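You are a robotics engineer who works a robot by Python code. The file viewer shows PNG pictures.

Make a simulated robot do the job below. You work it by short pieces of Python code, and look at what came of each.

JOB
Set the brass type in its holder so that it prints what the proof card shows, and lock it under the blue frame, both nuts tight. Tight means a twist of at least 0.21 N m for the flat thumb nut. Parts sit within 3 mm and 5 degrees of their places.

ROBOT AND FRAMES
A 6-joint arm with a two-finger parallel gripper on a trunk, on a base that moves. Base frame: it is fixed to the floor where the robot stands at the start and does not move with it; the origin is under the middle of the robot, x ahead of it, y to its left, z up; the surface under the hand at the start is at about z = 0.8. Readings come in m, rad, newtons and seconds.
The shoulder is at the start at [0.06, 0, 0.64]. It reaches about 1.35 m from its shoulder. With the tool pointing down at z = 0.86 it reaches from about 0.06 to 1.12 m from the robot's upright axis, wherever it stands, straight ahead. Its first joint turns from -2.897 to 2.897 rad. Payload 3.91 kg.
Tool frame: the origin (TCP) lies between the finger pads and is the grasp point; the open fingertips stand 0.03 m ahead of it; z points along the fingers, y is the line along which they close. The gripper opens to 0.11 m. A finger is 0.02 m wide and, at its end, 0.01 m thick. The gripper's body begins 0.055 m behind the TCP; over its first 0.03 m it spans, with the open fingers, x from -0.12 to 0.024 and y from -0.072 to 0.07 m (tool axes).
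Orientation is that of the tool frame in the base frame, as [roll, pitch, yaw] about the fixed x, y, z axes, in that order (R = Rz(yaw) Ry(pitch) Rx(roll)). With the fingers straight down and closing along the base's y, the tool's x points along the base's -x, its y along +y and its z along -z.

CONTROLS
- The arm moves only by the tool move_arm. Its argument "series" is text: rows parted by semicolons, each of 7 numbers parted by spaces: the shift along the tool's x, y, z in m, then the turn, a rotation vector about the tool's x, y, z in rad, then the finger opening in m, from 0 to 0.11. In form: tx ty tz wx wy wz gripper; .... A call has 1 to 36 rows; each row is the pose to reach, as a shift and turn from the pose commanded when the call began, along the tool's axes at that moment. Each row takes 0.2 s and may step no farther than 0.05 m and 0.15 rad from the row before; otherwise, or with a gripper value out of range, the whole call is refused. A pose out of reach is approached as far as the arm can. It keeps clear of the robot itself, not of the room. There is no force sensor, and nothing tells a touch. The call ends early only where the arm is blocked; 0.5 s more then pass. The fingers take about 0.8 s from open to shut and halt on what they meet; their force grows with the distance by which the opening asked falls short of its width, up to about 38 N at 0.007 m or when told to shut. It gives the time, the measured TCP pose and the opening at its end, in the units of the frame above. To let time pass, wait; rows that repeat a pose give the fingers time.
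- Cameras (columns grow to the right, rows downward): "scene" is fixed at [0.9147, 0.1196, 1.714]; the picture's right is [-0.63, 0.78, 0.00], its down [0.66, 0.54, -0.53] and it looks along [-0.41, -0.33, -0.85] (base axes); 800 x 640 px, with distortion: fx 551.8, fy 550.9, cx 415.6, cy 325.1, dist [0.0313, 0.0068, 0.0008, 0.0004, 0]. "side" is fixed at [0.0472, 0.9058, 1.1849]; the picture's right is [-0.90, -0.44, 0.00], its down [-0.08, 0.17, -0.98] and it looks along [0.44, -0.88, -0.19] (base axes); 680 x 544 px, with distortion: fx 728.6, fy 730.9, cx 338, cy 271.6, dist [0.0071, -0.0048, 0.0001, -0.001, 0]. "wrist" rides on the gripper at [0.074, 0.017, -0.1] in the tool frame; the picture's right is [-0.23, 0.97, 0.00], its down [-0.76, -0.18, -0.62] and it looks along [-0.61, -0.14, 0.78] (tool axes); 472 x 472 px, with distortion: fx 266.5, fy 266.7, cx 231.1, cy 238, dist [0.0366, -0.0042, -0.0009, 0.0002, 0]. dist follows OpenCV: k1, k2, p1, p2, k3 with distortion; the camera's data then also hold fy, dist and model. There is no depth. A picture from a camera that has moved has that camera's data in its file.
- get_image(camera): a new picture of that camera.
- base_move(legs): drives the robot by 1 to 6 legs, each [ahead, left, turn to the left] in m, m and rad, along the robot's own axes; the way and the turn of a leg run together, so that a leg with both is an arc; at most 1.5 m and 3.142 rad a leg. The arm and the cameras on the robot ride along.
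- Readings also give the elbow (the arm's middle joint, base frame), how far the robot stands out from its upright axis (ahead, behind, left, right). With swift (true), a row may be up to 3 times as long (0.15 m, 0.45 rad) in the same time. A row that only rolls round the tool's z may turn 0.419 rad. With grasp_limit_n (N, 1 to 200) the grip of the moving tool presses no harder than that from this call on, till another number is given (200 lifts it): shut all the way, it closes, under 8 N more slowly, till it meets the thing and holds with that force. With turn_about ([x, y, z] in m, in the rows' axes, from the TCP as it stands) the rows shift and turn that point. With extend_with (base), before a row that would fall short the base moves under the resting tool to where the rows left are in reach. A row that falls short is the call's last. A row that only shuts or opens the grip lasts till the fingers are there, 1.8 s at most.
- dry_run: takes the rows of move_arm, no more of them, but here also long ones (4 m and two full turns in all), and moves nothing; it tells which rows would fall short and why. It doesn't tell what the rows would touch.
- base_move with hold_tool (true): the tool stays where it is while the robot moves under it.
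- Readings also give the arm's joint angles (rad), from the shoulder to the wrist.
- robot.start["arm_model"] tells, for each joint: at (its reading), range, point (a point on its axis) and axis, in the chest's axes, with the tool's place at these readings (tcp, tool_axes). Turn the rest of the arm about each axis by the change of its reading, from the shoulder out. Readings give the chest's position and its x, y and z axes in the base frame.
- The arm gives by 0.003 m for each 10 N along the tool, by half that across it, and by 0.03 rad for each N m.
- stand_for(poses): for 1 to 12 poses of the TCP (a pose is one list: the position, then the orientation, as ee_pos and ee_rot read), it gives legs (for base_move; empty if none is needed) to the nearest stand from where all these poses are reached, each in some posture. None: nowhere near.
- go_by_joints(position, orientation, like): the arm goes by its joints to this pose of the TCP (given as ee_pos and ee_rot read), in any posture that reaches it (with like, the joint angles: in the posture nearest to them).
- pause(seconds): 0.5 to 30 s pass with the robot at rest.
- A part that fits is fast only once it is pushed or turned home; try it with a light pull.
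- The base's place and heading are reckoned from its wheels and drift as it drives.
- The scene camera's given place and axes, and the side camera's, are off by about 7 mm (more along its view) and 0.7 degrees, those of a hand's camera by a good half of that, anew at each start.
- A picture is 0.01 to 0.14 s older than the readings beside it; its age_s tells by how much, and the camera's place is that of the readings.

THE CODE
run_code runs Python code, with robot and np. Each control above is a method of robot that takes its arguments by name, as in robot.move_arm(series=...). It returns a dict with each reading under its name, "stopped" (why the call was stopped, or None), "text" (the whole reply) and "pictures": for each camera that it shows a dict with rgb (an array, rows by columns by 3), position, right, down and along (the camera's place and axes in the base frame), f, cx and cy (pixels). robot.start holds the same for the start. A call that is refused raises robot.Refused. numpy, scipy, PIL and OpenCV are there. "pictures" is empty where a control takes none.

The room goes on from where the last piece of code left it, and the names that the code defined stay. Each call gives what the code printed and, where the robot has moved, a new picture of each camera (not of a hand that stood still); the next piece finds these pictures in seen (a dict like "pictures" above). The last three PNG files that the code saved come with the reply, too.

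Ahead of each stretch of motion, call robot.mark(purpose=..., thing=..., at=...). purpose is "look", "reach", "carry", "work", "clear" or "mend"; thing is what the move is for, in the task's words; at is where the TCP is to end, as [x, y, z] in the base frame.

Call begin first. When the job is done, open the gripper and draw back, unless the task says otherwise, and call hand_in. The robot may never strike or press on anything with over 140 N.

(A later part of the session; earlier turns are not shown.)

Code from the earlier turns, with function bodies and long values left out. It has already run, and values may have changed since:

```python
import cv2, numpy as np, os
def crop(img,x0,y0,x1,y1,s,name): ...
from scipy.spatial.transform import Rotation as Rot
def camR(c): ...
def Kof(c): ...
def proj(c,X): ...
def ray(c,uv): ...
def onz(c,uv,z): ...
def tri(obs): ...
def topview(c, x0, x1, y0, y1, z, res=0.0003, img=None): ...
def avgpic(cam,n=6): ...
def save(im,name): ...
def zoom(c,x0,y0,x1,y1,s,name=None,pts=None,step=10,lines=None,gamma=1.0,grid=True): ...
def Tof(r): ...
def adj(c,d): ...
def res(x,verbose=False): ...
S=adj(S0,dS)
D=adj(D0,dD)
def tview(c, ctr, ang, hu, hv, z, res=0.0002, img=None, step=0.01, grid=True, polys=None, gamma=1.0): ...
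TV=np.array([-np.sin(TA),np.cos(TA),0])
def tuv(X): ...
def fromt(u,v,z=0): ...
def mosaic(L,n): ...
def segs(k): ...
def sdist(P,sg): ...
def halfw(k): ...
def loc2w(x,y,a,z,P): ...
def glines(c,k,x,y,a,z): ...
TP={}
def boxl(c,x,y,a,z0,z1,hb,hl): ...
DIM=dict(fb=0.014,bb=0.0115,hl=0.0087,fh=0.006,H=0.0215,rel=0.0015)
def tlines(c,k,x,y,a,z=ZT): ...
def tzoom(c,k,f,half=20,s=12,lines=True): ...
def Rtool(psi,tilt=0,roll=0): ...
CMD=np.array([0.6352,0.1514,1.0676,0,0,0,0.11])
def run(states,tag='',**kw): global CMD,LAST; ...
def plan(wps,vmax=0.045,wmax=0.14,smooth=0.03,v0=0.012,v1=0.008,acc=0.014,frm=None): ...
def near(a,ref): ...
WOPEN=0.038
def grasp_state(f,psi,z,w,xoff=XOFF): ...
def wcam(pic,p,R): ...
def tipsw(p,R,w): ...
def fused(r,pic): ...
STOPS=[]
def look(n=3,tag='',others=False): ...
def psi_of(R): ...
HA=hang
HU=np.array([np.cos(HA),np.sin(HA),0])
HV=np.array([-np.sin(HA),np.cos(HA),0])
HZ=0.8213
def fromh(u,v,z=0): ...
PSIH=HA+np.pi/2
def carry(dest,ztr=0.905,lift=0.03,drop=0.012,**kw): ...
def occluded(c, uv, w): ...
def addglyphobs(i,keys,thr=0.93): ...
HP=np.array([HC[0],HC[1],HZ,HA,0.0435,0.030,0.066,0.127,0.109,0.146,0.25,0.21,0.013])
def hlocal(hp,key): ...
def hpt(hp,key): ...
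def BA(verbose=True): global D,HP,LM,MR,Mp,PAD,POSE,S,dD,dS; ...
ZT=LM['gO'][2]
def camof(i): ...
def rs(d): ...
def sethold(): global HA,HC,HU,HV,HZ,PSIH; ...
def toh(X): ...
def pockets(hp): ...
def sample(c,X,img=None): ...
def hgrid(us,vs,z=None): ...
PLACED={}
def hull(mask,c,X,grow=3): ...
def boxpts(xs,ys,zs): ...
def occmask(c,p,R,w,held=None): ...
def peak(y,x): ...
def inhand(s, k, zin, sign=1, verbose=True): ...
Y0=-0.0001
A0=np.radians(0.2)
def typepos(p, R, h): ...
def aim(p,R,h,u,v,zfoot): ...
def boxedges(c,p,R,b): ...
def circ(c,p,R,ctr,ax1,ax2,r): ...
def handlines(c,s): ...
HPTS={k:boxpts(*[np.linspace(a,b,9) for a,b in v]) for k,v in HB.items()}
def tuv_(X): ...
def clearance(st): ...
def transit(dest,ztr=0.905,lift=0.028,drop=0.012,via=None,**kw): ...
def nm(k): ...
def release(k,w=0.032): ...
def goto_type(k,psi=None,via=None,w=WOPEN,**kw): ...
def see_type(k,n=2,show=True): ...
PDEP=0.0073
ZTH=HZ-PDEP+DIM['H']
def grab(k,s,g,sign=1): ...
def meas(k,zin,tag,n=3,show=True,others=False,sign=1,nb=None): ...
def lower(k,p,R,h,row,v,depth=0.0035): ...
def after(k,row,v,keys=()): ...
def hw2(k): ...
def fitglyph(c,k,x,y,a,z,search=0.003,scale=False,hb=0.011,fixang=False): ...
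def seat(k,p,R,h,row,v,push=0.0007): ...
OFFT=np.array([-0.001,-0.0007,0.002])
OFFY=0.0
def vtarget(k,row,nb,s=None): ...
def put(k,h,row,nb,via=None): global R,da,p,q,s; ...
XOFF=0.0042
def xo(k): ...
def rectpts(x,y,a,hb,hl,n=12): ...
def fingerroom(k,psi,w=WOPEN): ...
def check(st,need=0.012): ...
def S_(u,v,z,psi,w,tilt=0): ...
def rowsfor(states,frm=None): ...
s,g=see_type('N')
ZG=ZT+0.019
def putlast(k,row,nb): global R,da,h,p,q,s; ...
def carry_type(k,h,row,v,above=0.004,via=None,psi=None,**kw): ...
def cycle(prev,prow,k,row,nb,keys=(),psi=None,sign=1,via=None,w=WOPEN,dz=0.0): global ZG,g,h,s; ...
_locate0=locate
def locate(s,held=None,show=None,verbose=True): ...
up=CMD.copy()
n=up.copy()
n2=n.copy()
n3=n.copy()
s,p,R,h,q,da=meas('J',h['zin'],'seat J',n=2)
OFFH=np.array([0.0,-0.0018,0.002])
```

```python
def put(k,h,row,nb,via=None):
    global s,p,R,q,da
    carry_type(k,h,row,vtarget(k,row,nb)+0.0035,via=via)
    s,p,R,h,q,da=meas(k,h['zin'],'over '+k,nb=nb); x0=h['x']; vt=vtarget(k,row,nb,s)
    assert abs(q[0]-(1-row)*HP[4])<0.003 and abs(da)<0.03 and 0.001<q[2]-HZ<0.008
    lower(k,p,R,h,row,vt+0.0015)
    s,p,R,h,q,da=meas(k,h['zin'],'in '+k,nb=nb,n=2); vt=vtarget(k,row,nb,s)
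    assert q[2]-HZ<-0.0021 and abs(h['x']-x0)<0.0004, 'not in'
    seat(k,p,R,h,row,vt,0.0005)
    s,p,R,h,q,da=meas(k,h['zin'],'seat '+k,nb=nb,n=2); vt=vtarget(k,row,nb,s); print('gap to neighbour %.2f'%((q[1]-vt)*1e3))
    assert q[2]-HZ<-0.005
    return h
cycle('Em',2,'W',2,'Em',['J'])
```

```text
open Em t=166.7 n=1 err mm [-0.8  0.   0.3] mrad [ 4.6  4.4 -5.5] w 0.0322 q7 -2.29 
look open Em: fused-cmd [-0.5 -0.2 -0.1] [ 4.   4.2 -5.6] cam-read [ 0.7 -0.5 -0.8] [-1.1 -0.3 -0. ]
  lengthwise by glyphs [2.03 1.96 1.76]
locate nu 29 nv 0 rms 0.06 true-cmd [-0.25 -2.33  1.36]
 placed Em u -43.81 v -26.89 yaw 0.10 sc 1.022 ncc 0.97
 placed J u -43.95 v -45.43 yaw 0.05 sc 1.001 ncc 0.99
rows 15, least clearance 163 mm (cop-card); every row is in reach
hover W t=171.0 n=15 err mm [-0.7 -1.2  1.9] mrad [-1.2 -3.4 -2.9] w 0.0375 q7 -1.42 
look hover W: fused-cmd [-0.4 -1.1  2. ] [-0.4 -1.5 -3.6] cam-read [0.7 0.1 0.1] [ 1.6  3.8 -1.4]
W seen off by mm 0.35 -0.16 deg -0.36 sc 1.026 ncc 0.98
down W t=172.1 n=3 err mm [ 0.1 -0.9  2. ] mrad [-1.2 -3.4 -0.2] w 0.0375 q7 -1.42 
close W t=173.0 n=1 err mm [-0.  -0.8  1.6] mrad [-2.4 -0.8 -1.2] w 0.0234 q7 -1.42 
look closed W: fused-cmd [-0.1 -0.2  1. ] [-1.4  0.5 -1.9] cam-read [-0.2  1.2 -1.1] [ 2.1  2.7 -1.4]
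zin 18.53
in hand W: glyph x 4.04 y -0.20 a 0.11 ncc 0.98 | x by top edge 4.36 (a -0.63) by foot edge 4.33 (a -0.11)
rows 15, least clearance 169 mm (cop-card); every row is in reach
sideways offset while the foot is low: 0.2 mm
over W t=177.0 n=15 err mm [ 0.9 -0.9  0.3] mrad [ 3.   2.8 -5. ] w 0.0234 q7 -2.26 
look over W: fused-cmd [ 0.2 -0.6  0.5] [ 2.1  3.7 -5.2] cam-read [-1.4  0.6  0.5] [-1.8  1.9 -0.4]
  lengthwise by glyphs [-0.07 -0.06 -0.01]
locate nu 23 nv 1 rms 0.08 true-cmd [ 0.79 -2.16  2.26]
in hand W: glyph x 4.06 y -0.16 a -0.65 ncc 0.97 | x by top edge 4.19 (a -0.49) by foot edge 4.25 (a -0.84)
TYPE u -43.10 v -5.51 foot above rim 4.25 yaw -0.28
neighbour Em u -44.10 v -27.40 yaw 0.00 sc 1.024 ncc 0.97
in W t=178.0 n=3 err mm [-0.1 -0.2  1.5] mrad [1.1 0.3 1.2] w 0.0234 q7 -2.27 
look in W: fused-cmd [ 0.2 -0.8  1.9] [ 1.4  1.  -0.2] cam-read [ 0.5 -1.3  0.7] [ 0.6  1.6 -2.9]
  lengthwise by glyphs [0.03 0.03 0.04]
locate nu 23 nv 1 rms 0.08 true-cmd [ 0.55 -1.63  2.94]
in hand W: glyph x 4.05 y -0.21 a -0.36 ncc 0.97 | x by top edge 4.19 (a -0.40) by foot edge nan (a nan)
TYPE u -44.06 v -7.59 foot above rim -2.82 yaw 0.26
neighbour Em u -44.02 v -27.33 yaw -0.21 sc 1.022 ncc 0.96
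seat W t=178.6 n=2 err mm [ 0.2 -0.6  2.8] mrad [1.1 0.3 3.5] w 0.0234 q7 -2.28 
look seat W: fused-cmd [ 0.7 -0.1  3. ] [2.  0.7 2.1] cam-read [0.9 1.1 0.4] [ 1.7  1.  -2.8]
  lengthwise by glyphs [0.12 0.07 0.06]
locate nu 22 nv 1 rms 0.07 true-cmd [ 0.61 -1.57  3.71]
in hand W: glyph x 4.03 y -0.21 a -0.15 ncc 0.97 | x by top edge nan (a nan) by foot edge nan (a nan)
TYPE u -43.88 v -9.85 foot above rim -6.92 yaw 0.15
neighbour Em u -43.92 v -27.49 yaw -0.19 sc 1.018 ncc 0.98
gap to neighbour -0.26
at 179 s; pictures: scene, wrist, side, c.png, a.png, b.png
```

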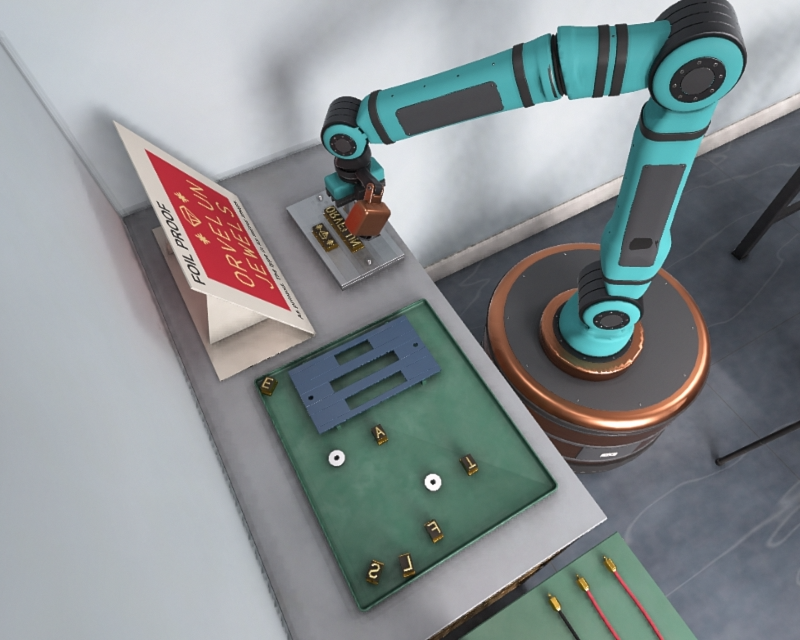

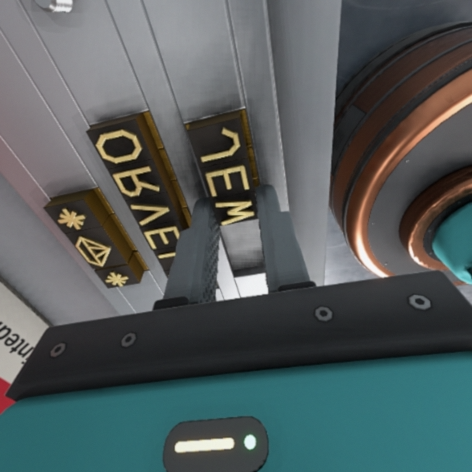

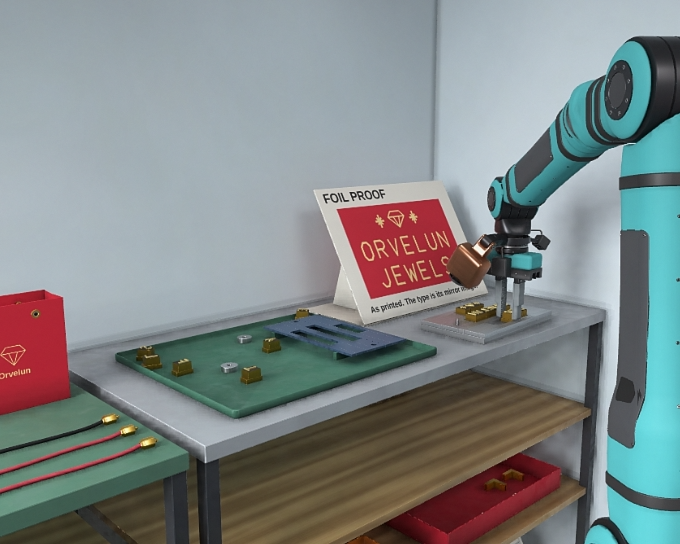

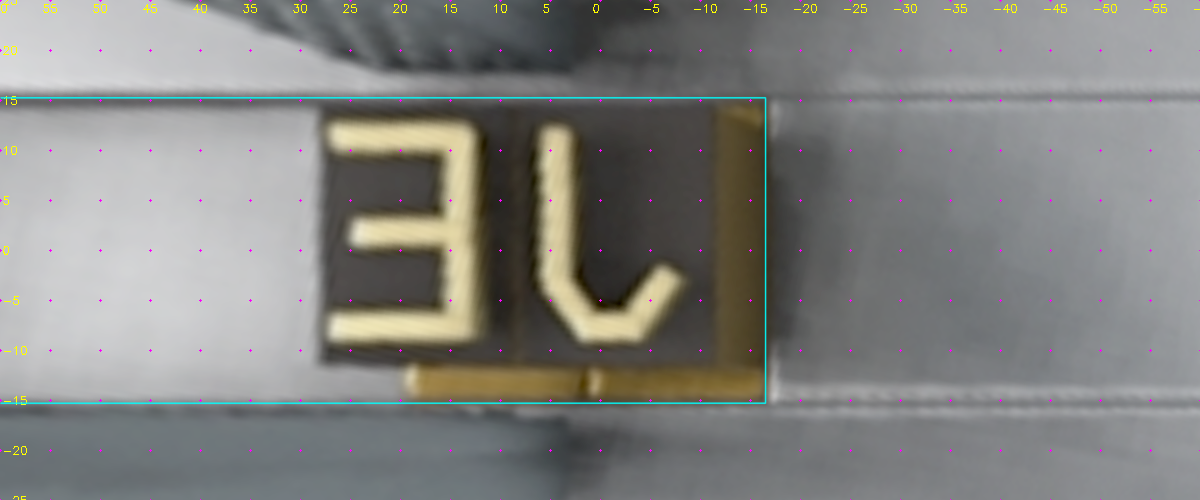

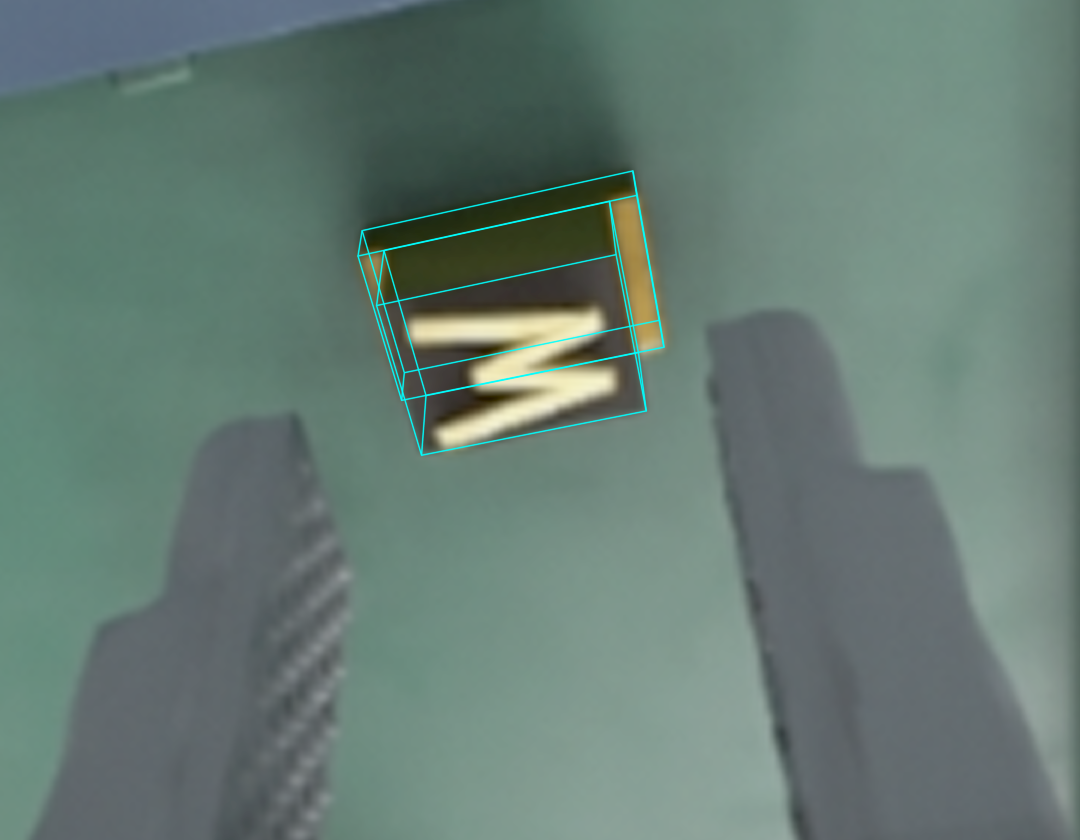

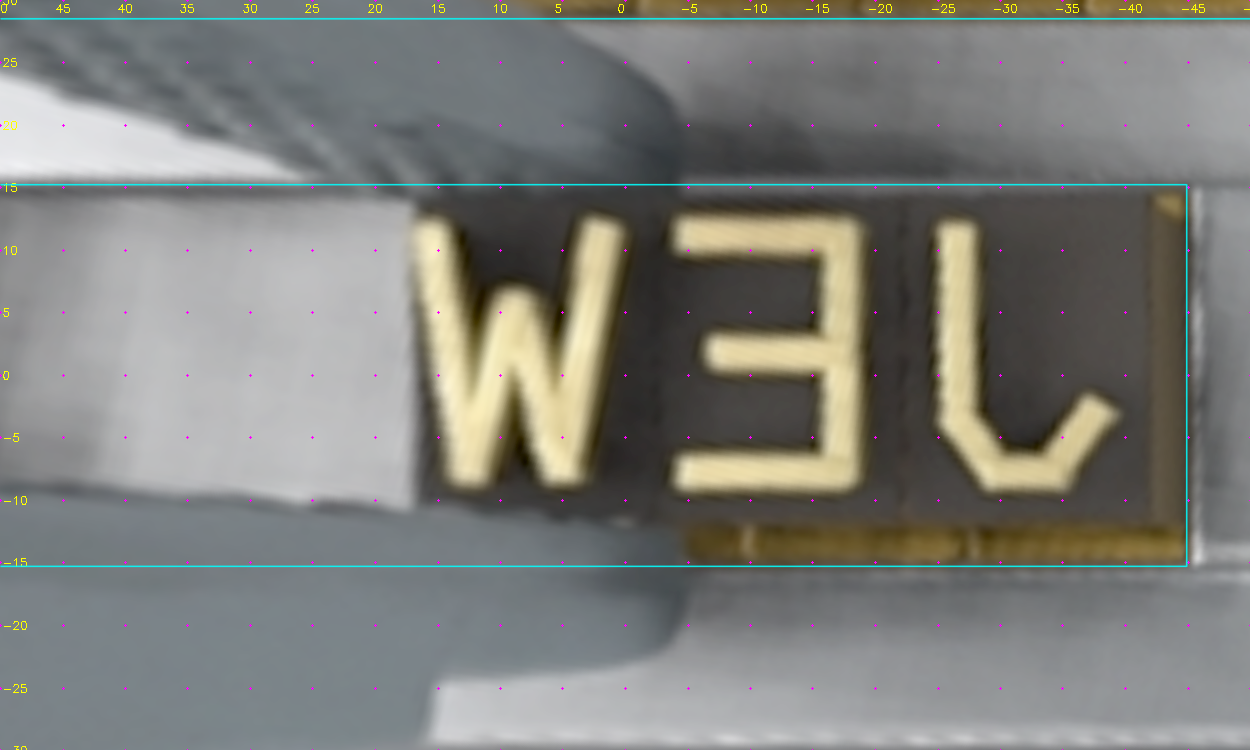

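```python
f=TP['Ec']; psiE=near(f['a']+np.pi/2,1.9)
def tiltgeom(t):
    tipx=0.009-0.0027-0.01*np.cos(t); tipz=0.0095+0.01*np.sin(t)
    return -(tipx-0.03*np.sin(t)), tipz+0.03*np.cos(t)-DIM['H']
for deg in (0,8,12,15,18,22):
    t=np.radians(deg); x_,z_=tiltgeom(t); g_=grasp_state(f,psiE,ZT+z_,0.034,x_); g_[4]=t
    L=[]
    for dz in (0,0.021,0.035,0.06): a=g_.copy(); a[2]+=dz; c_=clearance(a); L.append('%.0f %s'%(c_[0]*1e3,c_[1]))
    print(deg,round(x_*1e3,1),round(z_*1e3,1),L)
tE=np.radians(15); xE,zE=tiltgeom(tE)
hE=grasp_state(f,psiE,ZT+zE+0.022,0.034,xE); hE[4]=tE; hE[:3]-=OFFT
c0=CMD.copy(); c0[6]=0.032; a=c0.copy(); a[2]+=0.028; e=hE.copy(); e[2]+=0.006; e[:3]+=0.006*TV
via=[S_(-0.10,-0.40,0.90,np.radians(76),0.033,0.02),S_(0.02,-0.21,0.90,np.radians(92),0.034,0.15),S_(0.14,-0.20,0.888,psiE,0.034,tE)]
stE=plan([a]+via+[e,hE],smooth=0.035,frm=c0); print(len(stE))
for x in stE: print(tuv(x[:3]).round(3),np.degrees(x[3:5]).round(0),clearance(x))
```

```text
0 3.7 18.5 ['2 body-card', '1 wr-card', '0 wr-card', '0 wr-card']
8 7.8 19.6 ['7 cam-card', '0 cam-card', '0 cam-card', '0 cam-card']
12 9.7 20.0 ['4 cam-card', '0 cam-card', '0 cam-card', '0 cam-card']
15 11.1 20.1 ['2 cam-card', '0 cam-card', '0 cam-card', '0 cam-card']
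18 12.5 20.2 ['2 cam-card', '1 cam-card', '0 cam-card', '0 cam-card']
22 14.2 20.1 ['6 cam-card', '3 cam-card', '1 cam-card', '5 cam-card']
15
[[-0.142 -0.513  0.861]] [72.  0.] (np.float64(0.1686326085329296), 'cop-card')
[[-0.137 -0.499  0.879]] [73.  0.] (np.float64(0.17371642997321096), 'cop-card')
[[-0.123 -0.463  0.887]] [74.  1.] (np.float64(0.16689217848773985), 'cop-card')
[[-0.108 -0.422  0.896]] [75.  1.] (np.float64(0.15773178104617477), 'body-card')
[[-0.089 -0.382  0.9  ]] [77.  2.] (np.float64(0.14306309758912614), 'body-card')
[[-0.065 -0.345  0.9  ]] [81.  3.] (np.float64(0.12252433777103017), 'body-card')
[[-0.042 -0.308  0.9  ]] [84.  5.] (np.float64(0.10221896543605415), 'body-card')
[[-0.018 -0.27   0.9  ]] [87.  6.] (np.float64(0.09096467219559294), 'body-card')
[[ 0.006 -0.233  0.9  ]] [90.  8.] (np.float64(0.10247879405629576), 'body-card')
[[ 0.04  -0.208  0.898]] [95. 10.] (np.float64(0.08624099095832687), 'cam-card')
[[ 0.084 -0.205  0.894]] [102.  12.] (np.float64(0.05366093884533282), 'cam-card')
[[ 0.128 -0.202  0.889]] [108.  14.] (np.float64(0.033200083206541844), 'cam-card')
[[ 0.157 -0.218  0.879]] [110.  15.] (np.float64(0.00876451361998303), 'cam-card')
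[[ 0.168 -0.234  0.87 ]] [110.  15.] (np.float64(0.0012671363231530138), 'cam-card')
[[ 0.172 -0.24   0.866]] [110.  15.] (np.float64(0.0005483994680405204), 'cam-card')
at 179 s; pictures: none, as the robot has not moved
```

```python
def tri_tool(obs):
    # point fixed in the tool frame, seen at several stops
    A=np.zeros((3,3));b=np.zeros(3)
    for c,s_,uv in obs:
        d=s_['R'].T@ray(c,uv)[0]; o=s_['R'].T@(c['position']-s_['p']); M=np.eye(3)-np.outer(d,d); A+=M; b+=M@o
    X=np.linalg.solve(A,b); return X.round(4),[(proj(c,s_['p']+s_['R']@X)[0]-uv).round(1) for c,s_,uv in obs]
sN=[x for x in STOPS if x['tag']=='hover N'][0]
cc,e=tri_tool([(D,STOPS[0],(233,134.5)),(D,STOPS[1],(281.5,285)),(D,STOPS[4],(503,225)),(S,sN,(229,426)),(D,sN,(233,238))]); print(cc,e)
rng=np.random.default_rng(0); sp=rng.normal(size=(300,3)); sp/=np.linalg.norm(sp,axis=1,keepdims=True)
HPTS['cam']=cc+0.020*sp
t_=np.linspace(0,2*np.pi,24); ring=np.c_[np.cos(t_),np.sin(t_),0*t_]
HPTS['wr']=np.vstack([0.036*ring+[0,0,z] for z in np.linspace(-0.1,-0.165,6)]+[np.linspace([0.03,0.007,-0.13],cc,8)+o for o in 0.007*sp[:12]]+[np.linspace([0.03,0.007,-0.142],[cc[0],cc[1],-0.14],8)])
def ptsim(c,s_): return proj(c,np.vstack([HPTS['cam'][:80],HPTS['wr']])@s_['R'].T+s_['p'])
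save(np.hstack([zoom(STOPS[1]['D'],180,230,310,340,6,pts=ptsim(D,STOPS[1]),grid=False),zoom(STOPS[0]['D'],140,80,270,190,6,pts=ptsim(D,STOPS[0]),grid=False)]),'a.png')
def tiltgeom(t):
    tipx=0.009-0.0024-0.01*np.cos(t); tipz=0.0093+0.01*np.sin(t)
    return -(tipx-0.03*np.sin(t)), tipz+0.03*np.cos(t)-DIM['H']
for deg in (15,20,23,25,28):
    t=np.radians(deg); x_,z_=tiltgeom(t); g_=grasp_state(f,psiE,ZT+z_,0.034,x_); g_[4]=t
    L=[]
    for dz in (0,0.021,0.035,0.06): a=g_.copy(); a[2]+=dz; c_=clearance(a); L.append('%.0f %s'%(c_[0]*1e3,c_[1]))
    print(deg,round(x_*1e3,1),round(z_*1e3,1),L,'copper low',(HPTS['cop']@Rtool(*g_[3:6]).T+g_[:3])[:,2].min().round(3))
```

```text
[ 0.0814  0.0175 -0.1121] [array([1.3, 0.5]), array([-0.9, -1.4]), array([0.5, 0.7]), array([ 0.3, -1.5]), array([-0.8,  0.3])]
15 10.8 19.9 ['12 cam-card', '5 cam-card', '2 cam-card', '1 cam-card'] copper low 0.861
20 13.1 19.9 ['14 cam-card', '10 cam-card', '9 cam-card', '12 cam-card'] copper low 0.85
23 14.3 19.9 ['18 cam-card', '16 cam-card', '16 cam-card', '21 cam-card'] copper low 0.843
25 15.1 19.8 ['21 cam-card', '20 cam-card', '21 cam-card', '26 cam-card'] copper low 0.838
28 16.3 19.5 ['26 cam-card', '27 cam-card', '29 cam-card', '34 cam-card'] copper low 0.831
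at 179 s; pictures: a.png
```

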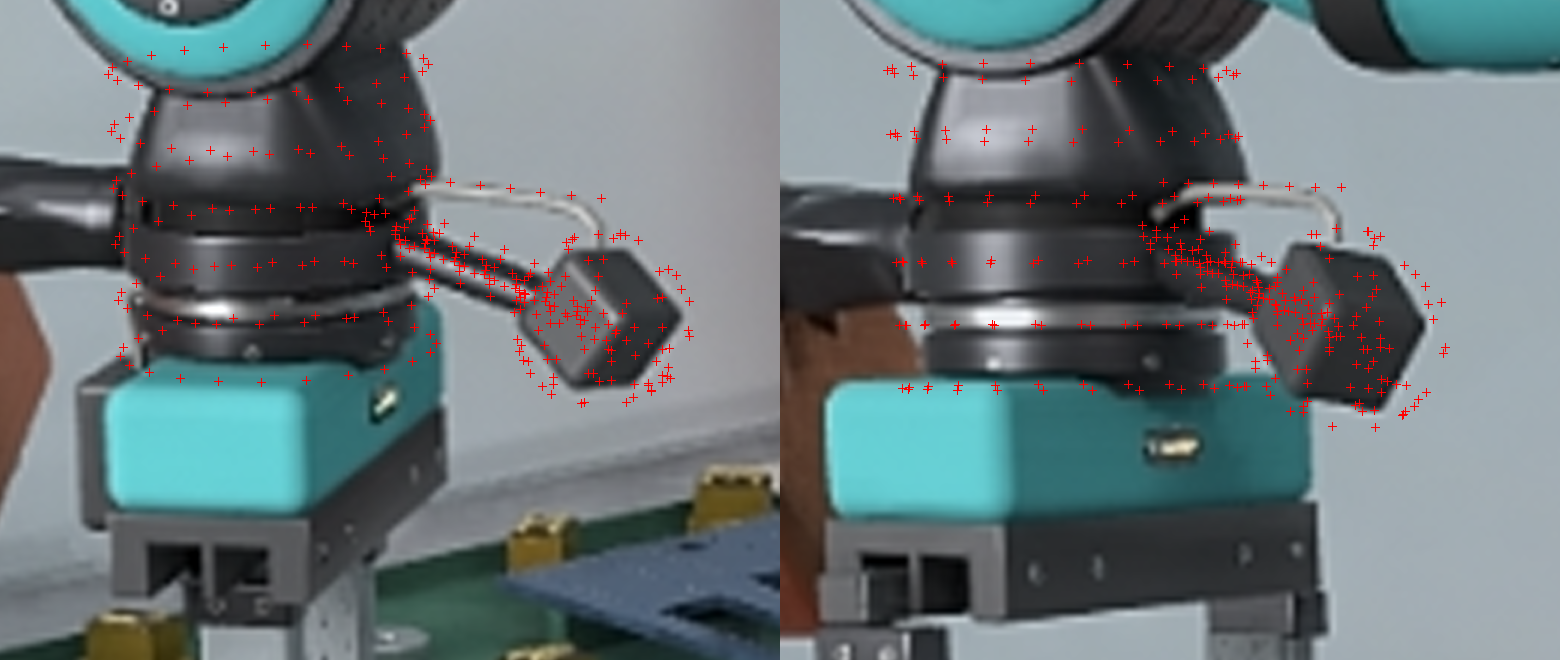

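```python
tE=np.radians(23); xE,zE=tiltgeom(tE)
def xo(k): return 0.0 if k[0]=='D' else (xE if k=='Ec' else XOFF)
def level(R,t=None): return R@Rot.from_euler('y',-(CMD[4] if t is None else t)).as_matrix()
def typepos(p,R,h):
    X=p+level(R)@[h['x'],Y0,h['zin']+DIM['H']]
    return toh(X)[0], near(psi_of(R)+A0-PSIH,0)
_occ0=occmask
def occmask(c,p,R,w,held=None):
    if held!='Ec': return _occ0(c,p,R,w,held)
    m=_occ0(c,p,R,w,None); hull(m,c,p+boxpts((xE-.012,xE+.012),(-.015,.015),(0.018,0.043))@level(R).T); return m
def carry_type(k,h,row,v,above=0.004,via=None,psi=None,**kw):
    psi=PSIH-A0-OFFY if psi is None else psi
    X=fromh((1-row)*HP[4],v,HZ+above)-Rtool(psi)@[h['x'],Y0,h['zin']+DIM['H']]
    st=transit(np.r_[X-OFFH,psi,CMD[4],0,0],via=via,lift=0.03,drop=0.028,v1=0.005,acc=0.012,**kw); check(st)
    A=np.array(st); T=np.array([np.interp(np.linspace(0,len(A)-1,400),np.arange(len(A)),A[:,j]) for j in range(3)]).T[200:]
    low=T[T[:,2]-A[-1,2]<0.016]; assert np.abs((low-A[-1,:3])@HU).max()<0.004
    robot.mark(purpose='carry',thing=nm(k),at=list(X-[0,0,above+PDEP]))
    run(st,'over '+k)
release('W'); after('W',2,q[1],['Em'])
f=TP['Ec']; hE=grasp_state(f,psiE,ZT+zE+0.022,0.034,xE); hE[4]=tE; hE[:3]-=OFFT
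a=CMD.copy(); a[2]+=0.028; e=hE.copy(); e[2]+=0.008; e[:3]+=0.008*TV
via=[S_(-0.10,-0.40,0.90,np.radians(76),0.033,0.03),S_(0.02,-0.225,0.90,np.radians(92),0.034,0.25),S_(0.13,-0.21,0.89,psiE,0.034,tE)]
stE=plan([a]+via+[e,hE],smooth=0.035); check(stE)
robot.mark(purpose='reach',thing=nm('Ec'),at=list(hE[:3]-[0,0,0.022])); run(stE,'hover Ec')
s,g=see_type('Ec')
```

```text
open W t=179.2 n=1 err mm [ 0.3 -0.8  1.7] mrad [0.2 0.6 3.5] w 0.0325 q7 -2.28 
look open W: fused-cmd [0.1 0.5 1.9] [0.2 0.5 2. ] cam-read [-0.5  2.7  0.3] [ 0.1 -0.2 -3. ]
  lengthwise by glyphs [-0.09 -0.14 -0.09]
locate nu 21 nv 3 rms 0.06 true-cmd [-0.11 -0.84  2.28]
 placed W u -43.72 v -9.69 yaw -0.00 sc 1.036 ncc 0.97
 placed Em u -43.91 v -27.55 yaw 0.03 sc 1.022 ncc 0.97
rows 15, least clearance 17 mm (cam-card); every row is in reach
hover Ec t=182.7 n=15 err mm [-1.7 -1.6 -0.2] mrad [ 5.  -0.7 -3.7] w 0.0332 q7 -2.13 
look hover Ec: fused-cmd [-1.5 -1.1 -0.5] [ 4.1 -0.9 -2.9] cam-read [ 0.2  1.1 -0.4] [-1.7 -0.4  1.6]
Ec seen off by mm -0.18 -0.37 deg 1.11 sc 1.015 ncc 0.98
at 183 s; pictures: scene, wrist, side, c.png, a.png
```

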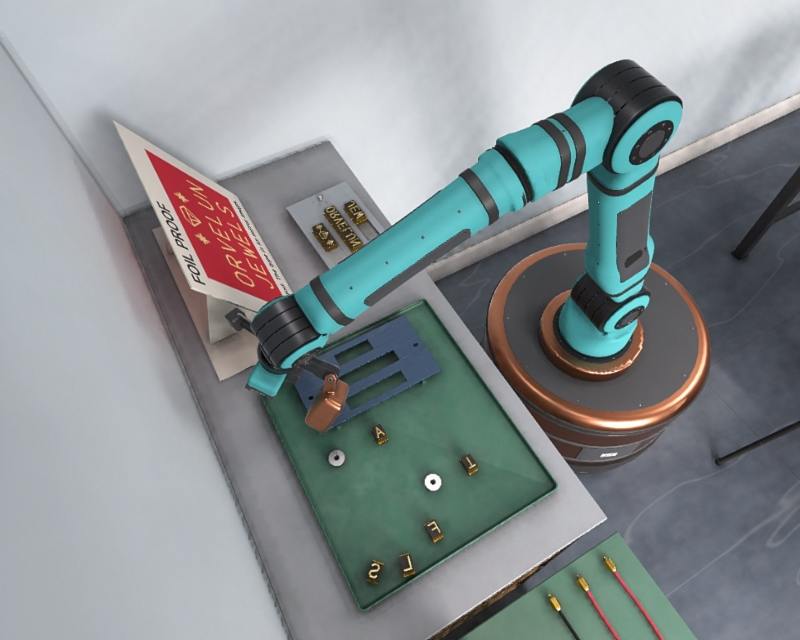

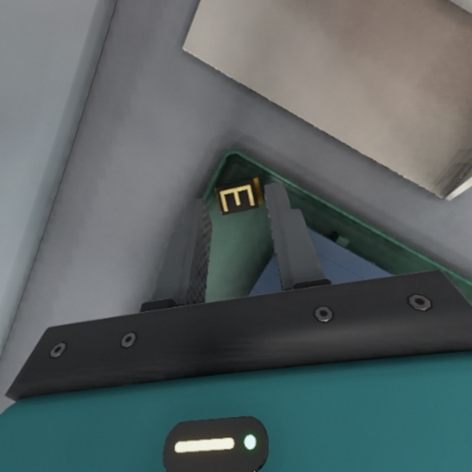

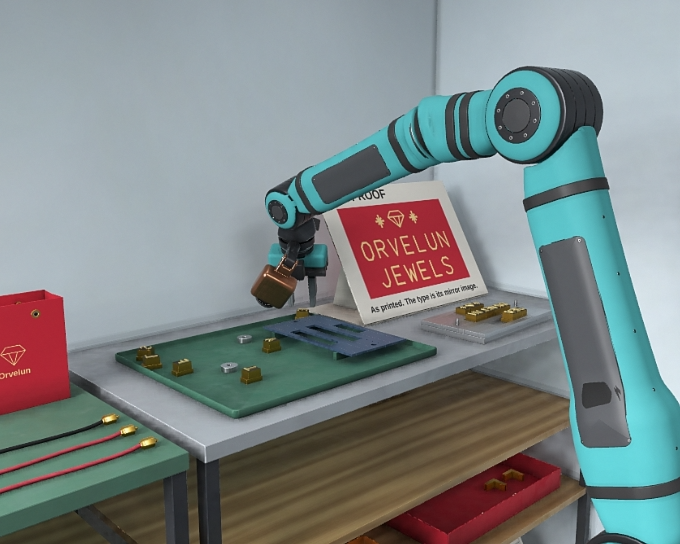

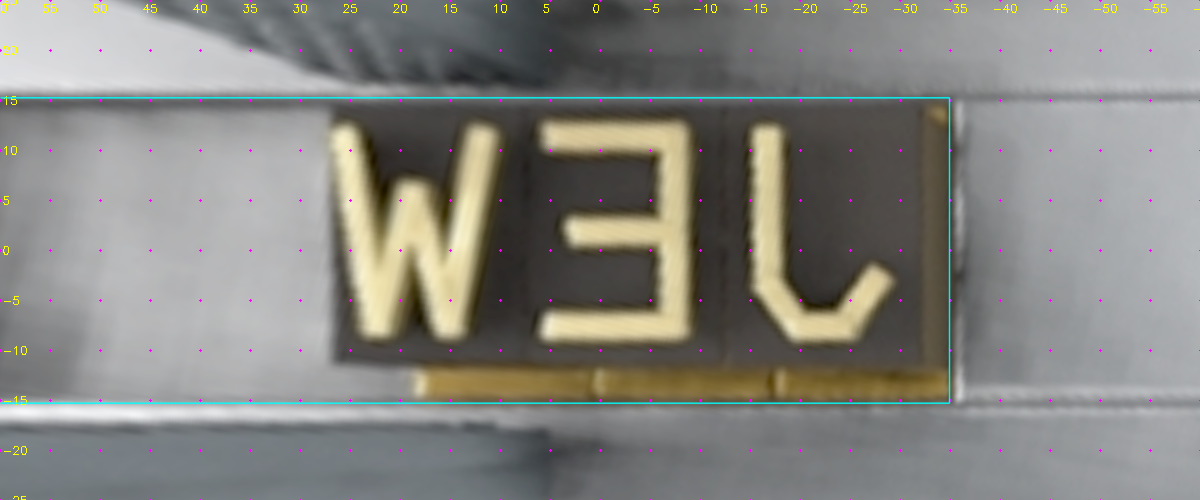

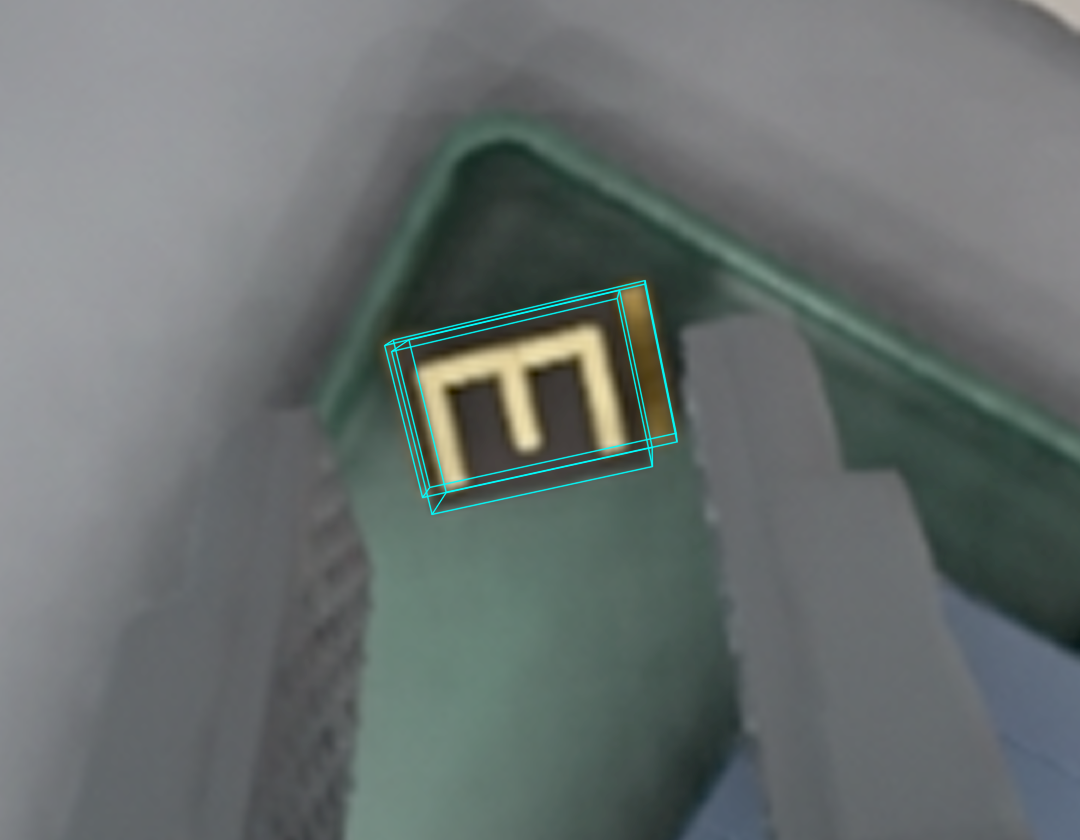

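```python
ZG=ZT+zE-0.0003; h=grab('Ec',s,g); ZG=ZT+0.019
print('wanted x %.1f z %.1f'%(xE*1e3,zE*1e3))
zoom(STOPS[-1]['w'],170,150,310,270,7,'a.png',gamma=0.7,grid=False)
assert h['x']>xE-0.0015 and h['zin']<zE+0.0015
viaB=[S_(0.13,-0.205,0.895,psiE,0,tE),S_(0.02,-0.225,0.905,np.radians(92),0,tE),S_(-0.12,-0.43,0.905,np.radians(75),0,tE)]
carry_type('Ec',h,2,vtarget('Ec',2,'W')+0.0035,via=viaB)
s,p,R,h,q,da=meas('Ec',h['zin'],'over Ec',nb='W',others=True); print(vtarget('Ec',2,'W',s))
zoom(s['D'],470,285,530,330,18,'c.png',step=5)
```

```text
down Ec t=183.7 n=3 err mm [-1.3 -0.6 -0.7] mrad [-0.4 -0.6  1.2] w 0.0332 q7 -2.14 
close Ec t=184.4 n=1 err mm [-1.3 -0.3 -0.3] mrad [-0.1  1.5 -1.6] w 0.0233 q7 -2.15 
look closed Ec: fused-cmd [-1.  -0.2 -0.4] [-0.1  2.  -2.3] cam-read [ 0.5  0.2 -0.3] [ 0.1  1.  -1.5]
zin 19.57
in hand Ec: glyph x 14.59 y -0.11 a 0.19 ncc 0.96 | x by top edge nan (a nan) by foot edge nan (a nan)
wanted x 14.3 z 19.9
rows 15, least clearance 18 mm (cam-card); every row is in reach
over Ec t=187.9 n=15 err mm [ 0.7 -1.2 -0.3] mrad [-2.3  1.3  2.8] w 0.0236 q7 -1.90 
look over Ec: fused-cmd [ 0.2 -0.7  0.3] [-1.6  2.   1.6] cam-read [-0.9  1.1  1.2] [ 1.3  1.3 -2.5]
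  lengthwise by glyphs [-0.44 -0.41 -0.47]
locate nu 19 nv 2 rms 0.08 true-cmd [ 0.12 -1.53  1.16]
in hand Ec: glyph x 14.53 y -0.04 a 0.14 ncc 0.98 | x by top edge nan (a nan) by foot edge nan (a nan)
TYPE u -43.84 v 11.98 foot above rim 3.19 yaw -0.04
neighbour W u -43.94 v -9.76 yaw -0.04 sc 1.031 ncc 0.98
0.008137995504542632
at 188 s; pictures: scene, wrist, side, a.png, b.png, c.png
```

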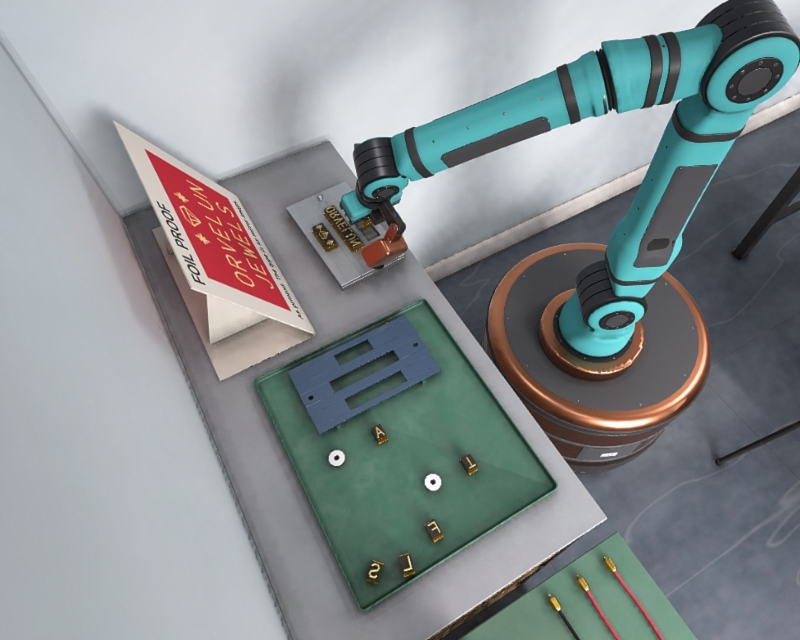

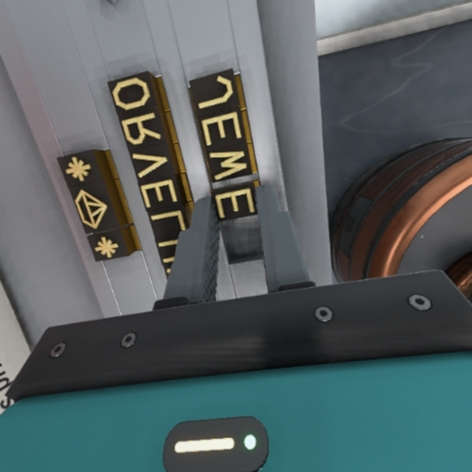

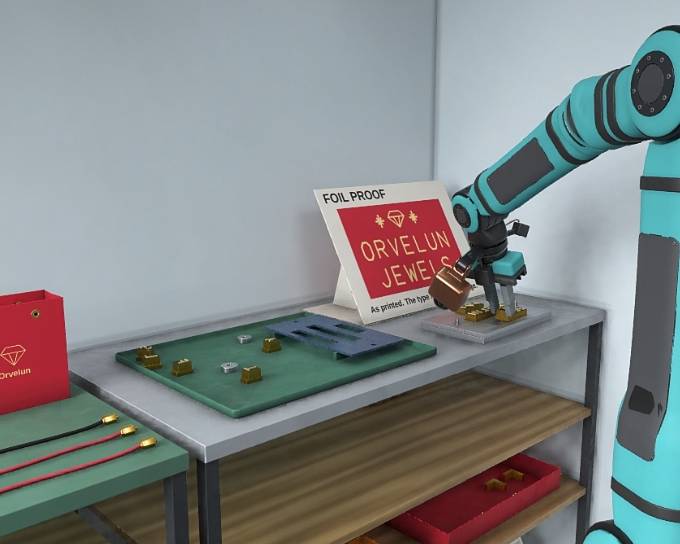

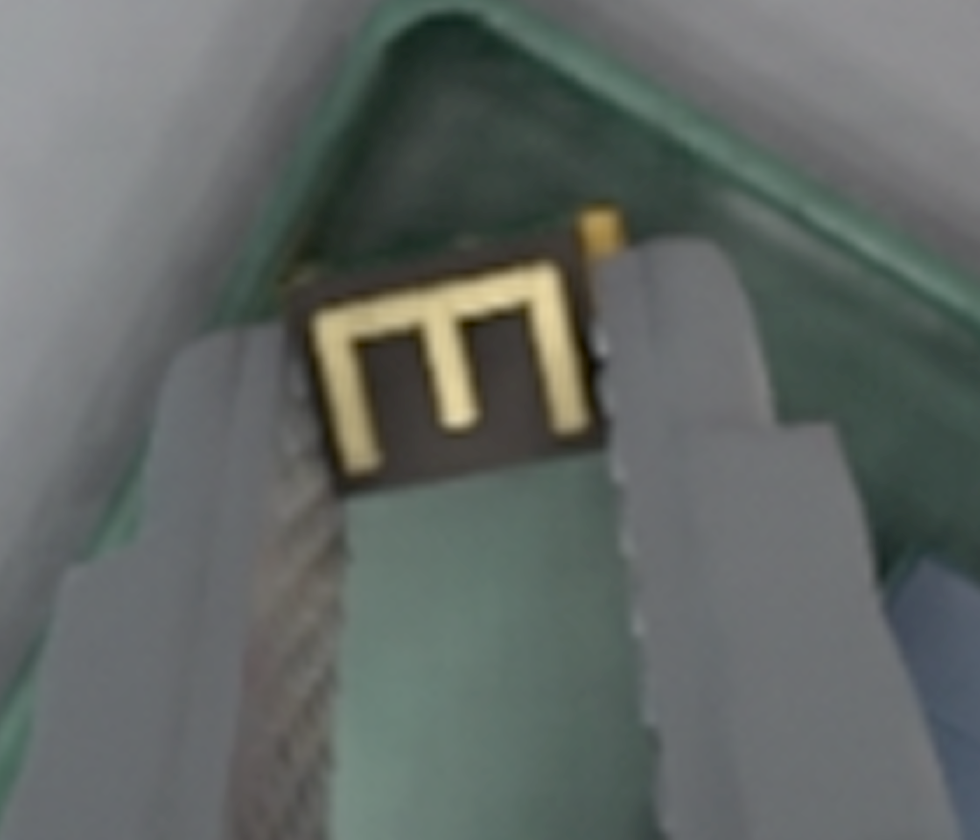

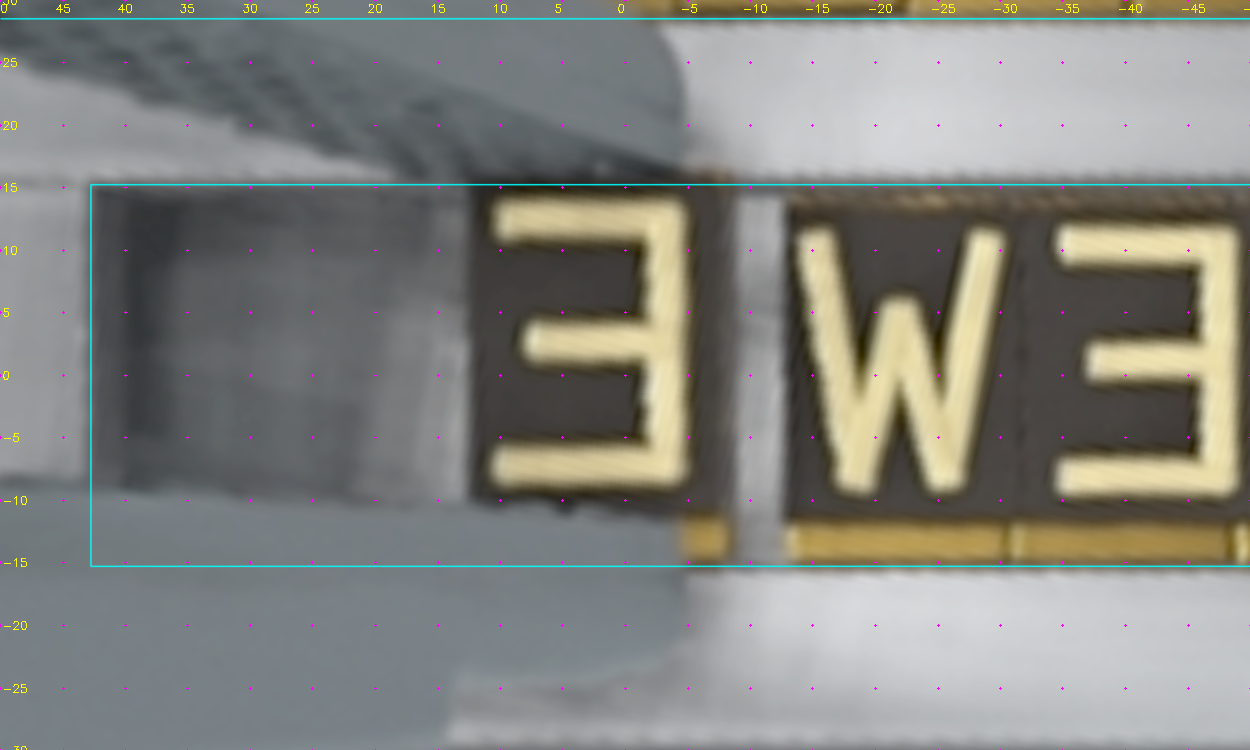

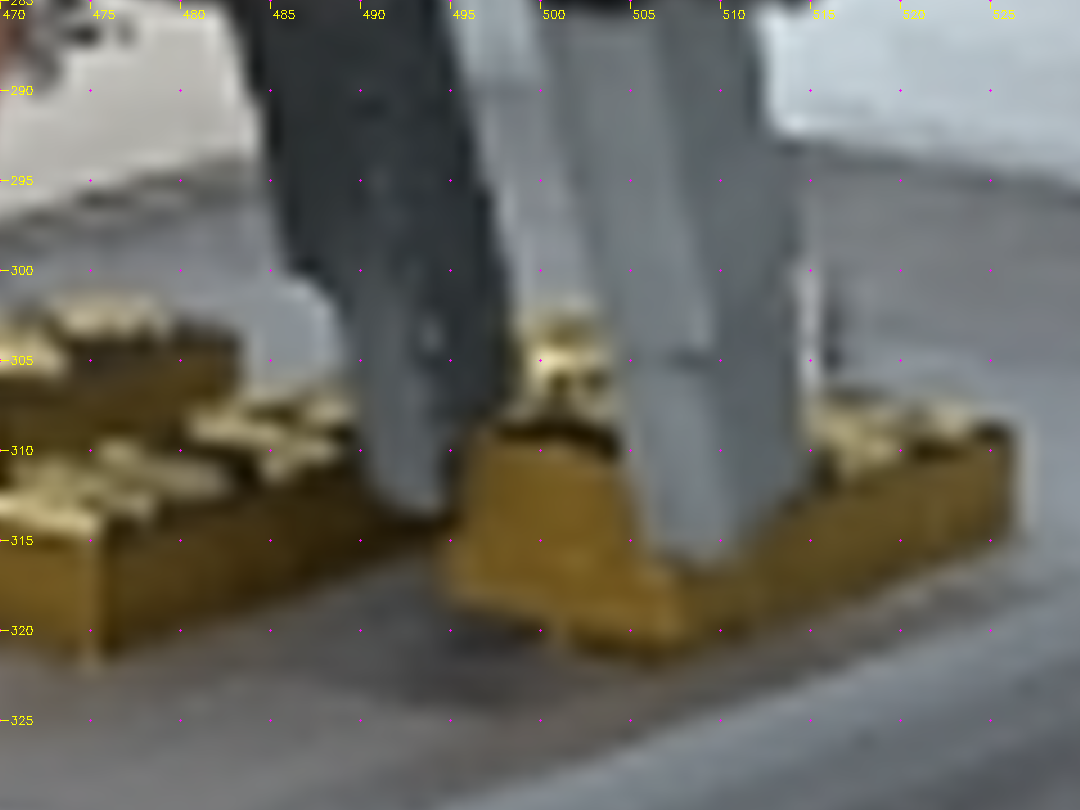

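```python
k='Ec';row=2;nb='W'; x0=h['x']; vt=vtarget(k,row,nb,s)
lower(k,p,R,h,row,vt+0.0015)
s,p,R,h,q,da=meas(k,h['zin'],'in '+k,nb=nb,n=2); vt=vtarget(k,row,nb,s)
assert q[2]-HZ<-0.0021 and abs(h['x']-x0)<0.0004, 'not in'
seat(k,p,R,h,row,vt,0.0005)
s,p,R,h,q,da=meas(k,h['zin'],'seat '+k,nb=nb,n=2); vt=vtarget(k,row,nb,s); print('gap to neighbour %.2f'%((q[1]-vt)*1e3))
```

```text
in Ec t=188.8 n=3 err mm [ 0.4 -0.3 -0.8] mrad [-2.3  1.3  2.1] w 0.0236 q7 -1.89 
look in Ec: fused-cmd [ 0.3 -0.3  0.2] [-1.7  1.3  1. ] cam-read [-0.1 -0.1  2. ] [ 1.2 -0.  -2.3]
  lengthwise by glyphs [-0.46 -0.44 -0.55]
locate nu 18 nv 2 rms 0.07 true-cmd [ 0.5  -1.53  0.98]
in hand Ec: glyph x 14.53 y -0.04 a 0.15 ncc 0.97 | x by top edge nan (a nan) by foot edge nan (a nan)
TYPE u -43.42 v 9.75 foot above rim -3.68 yaw -0.08
neighbour W u -43.86 v -9.72 yaw -0.22 sc 1.033 ncc 0.98
seat Ec t=189.4 n=2 err mm [ 0.8 -0.4  1.4] mrad [-2.3  1.3  1.4] w 0.0236 q7 -1.90 
look seat Ec: fused-cmd [ 0.1 -0.4  1.6] [-1.6  1.5 -0.3] cam-read [-1.3 -0.   0.6] [ 1.3  0.5 -3.5]
  lengthwise by glyphs [-0.48 -0.45 -0.54]
locate nu 18 nv 2 rms 0.07 true-cmd [ 0.7  -1.37  2.34]
in hand Ec: glyph x 14.52 y -0.05 a 0.18 ncc 0.98 | x by top edge nan (a nan) by foot edge nan (a nan)
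TYPE u -43.76 v 7.90 foot above rim -6.34 yaw -0.09
neighbour W u -43.80 v -10.15 yaw -0.28 sc 1.032 ncc 0.98
gap to neighbour 0.16
at 189 s; pictures: scene, wrist, side, b.png
```

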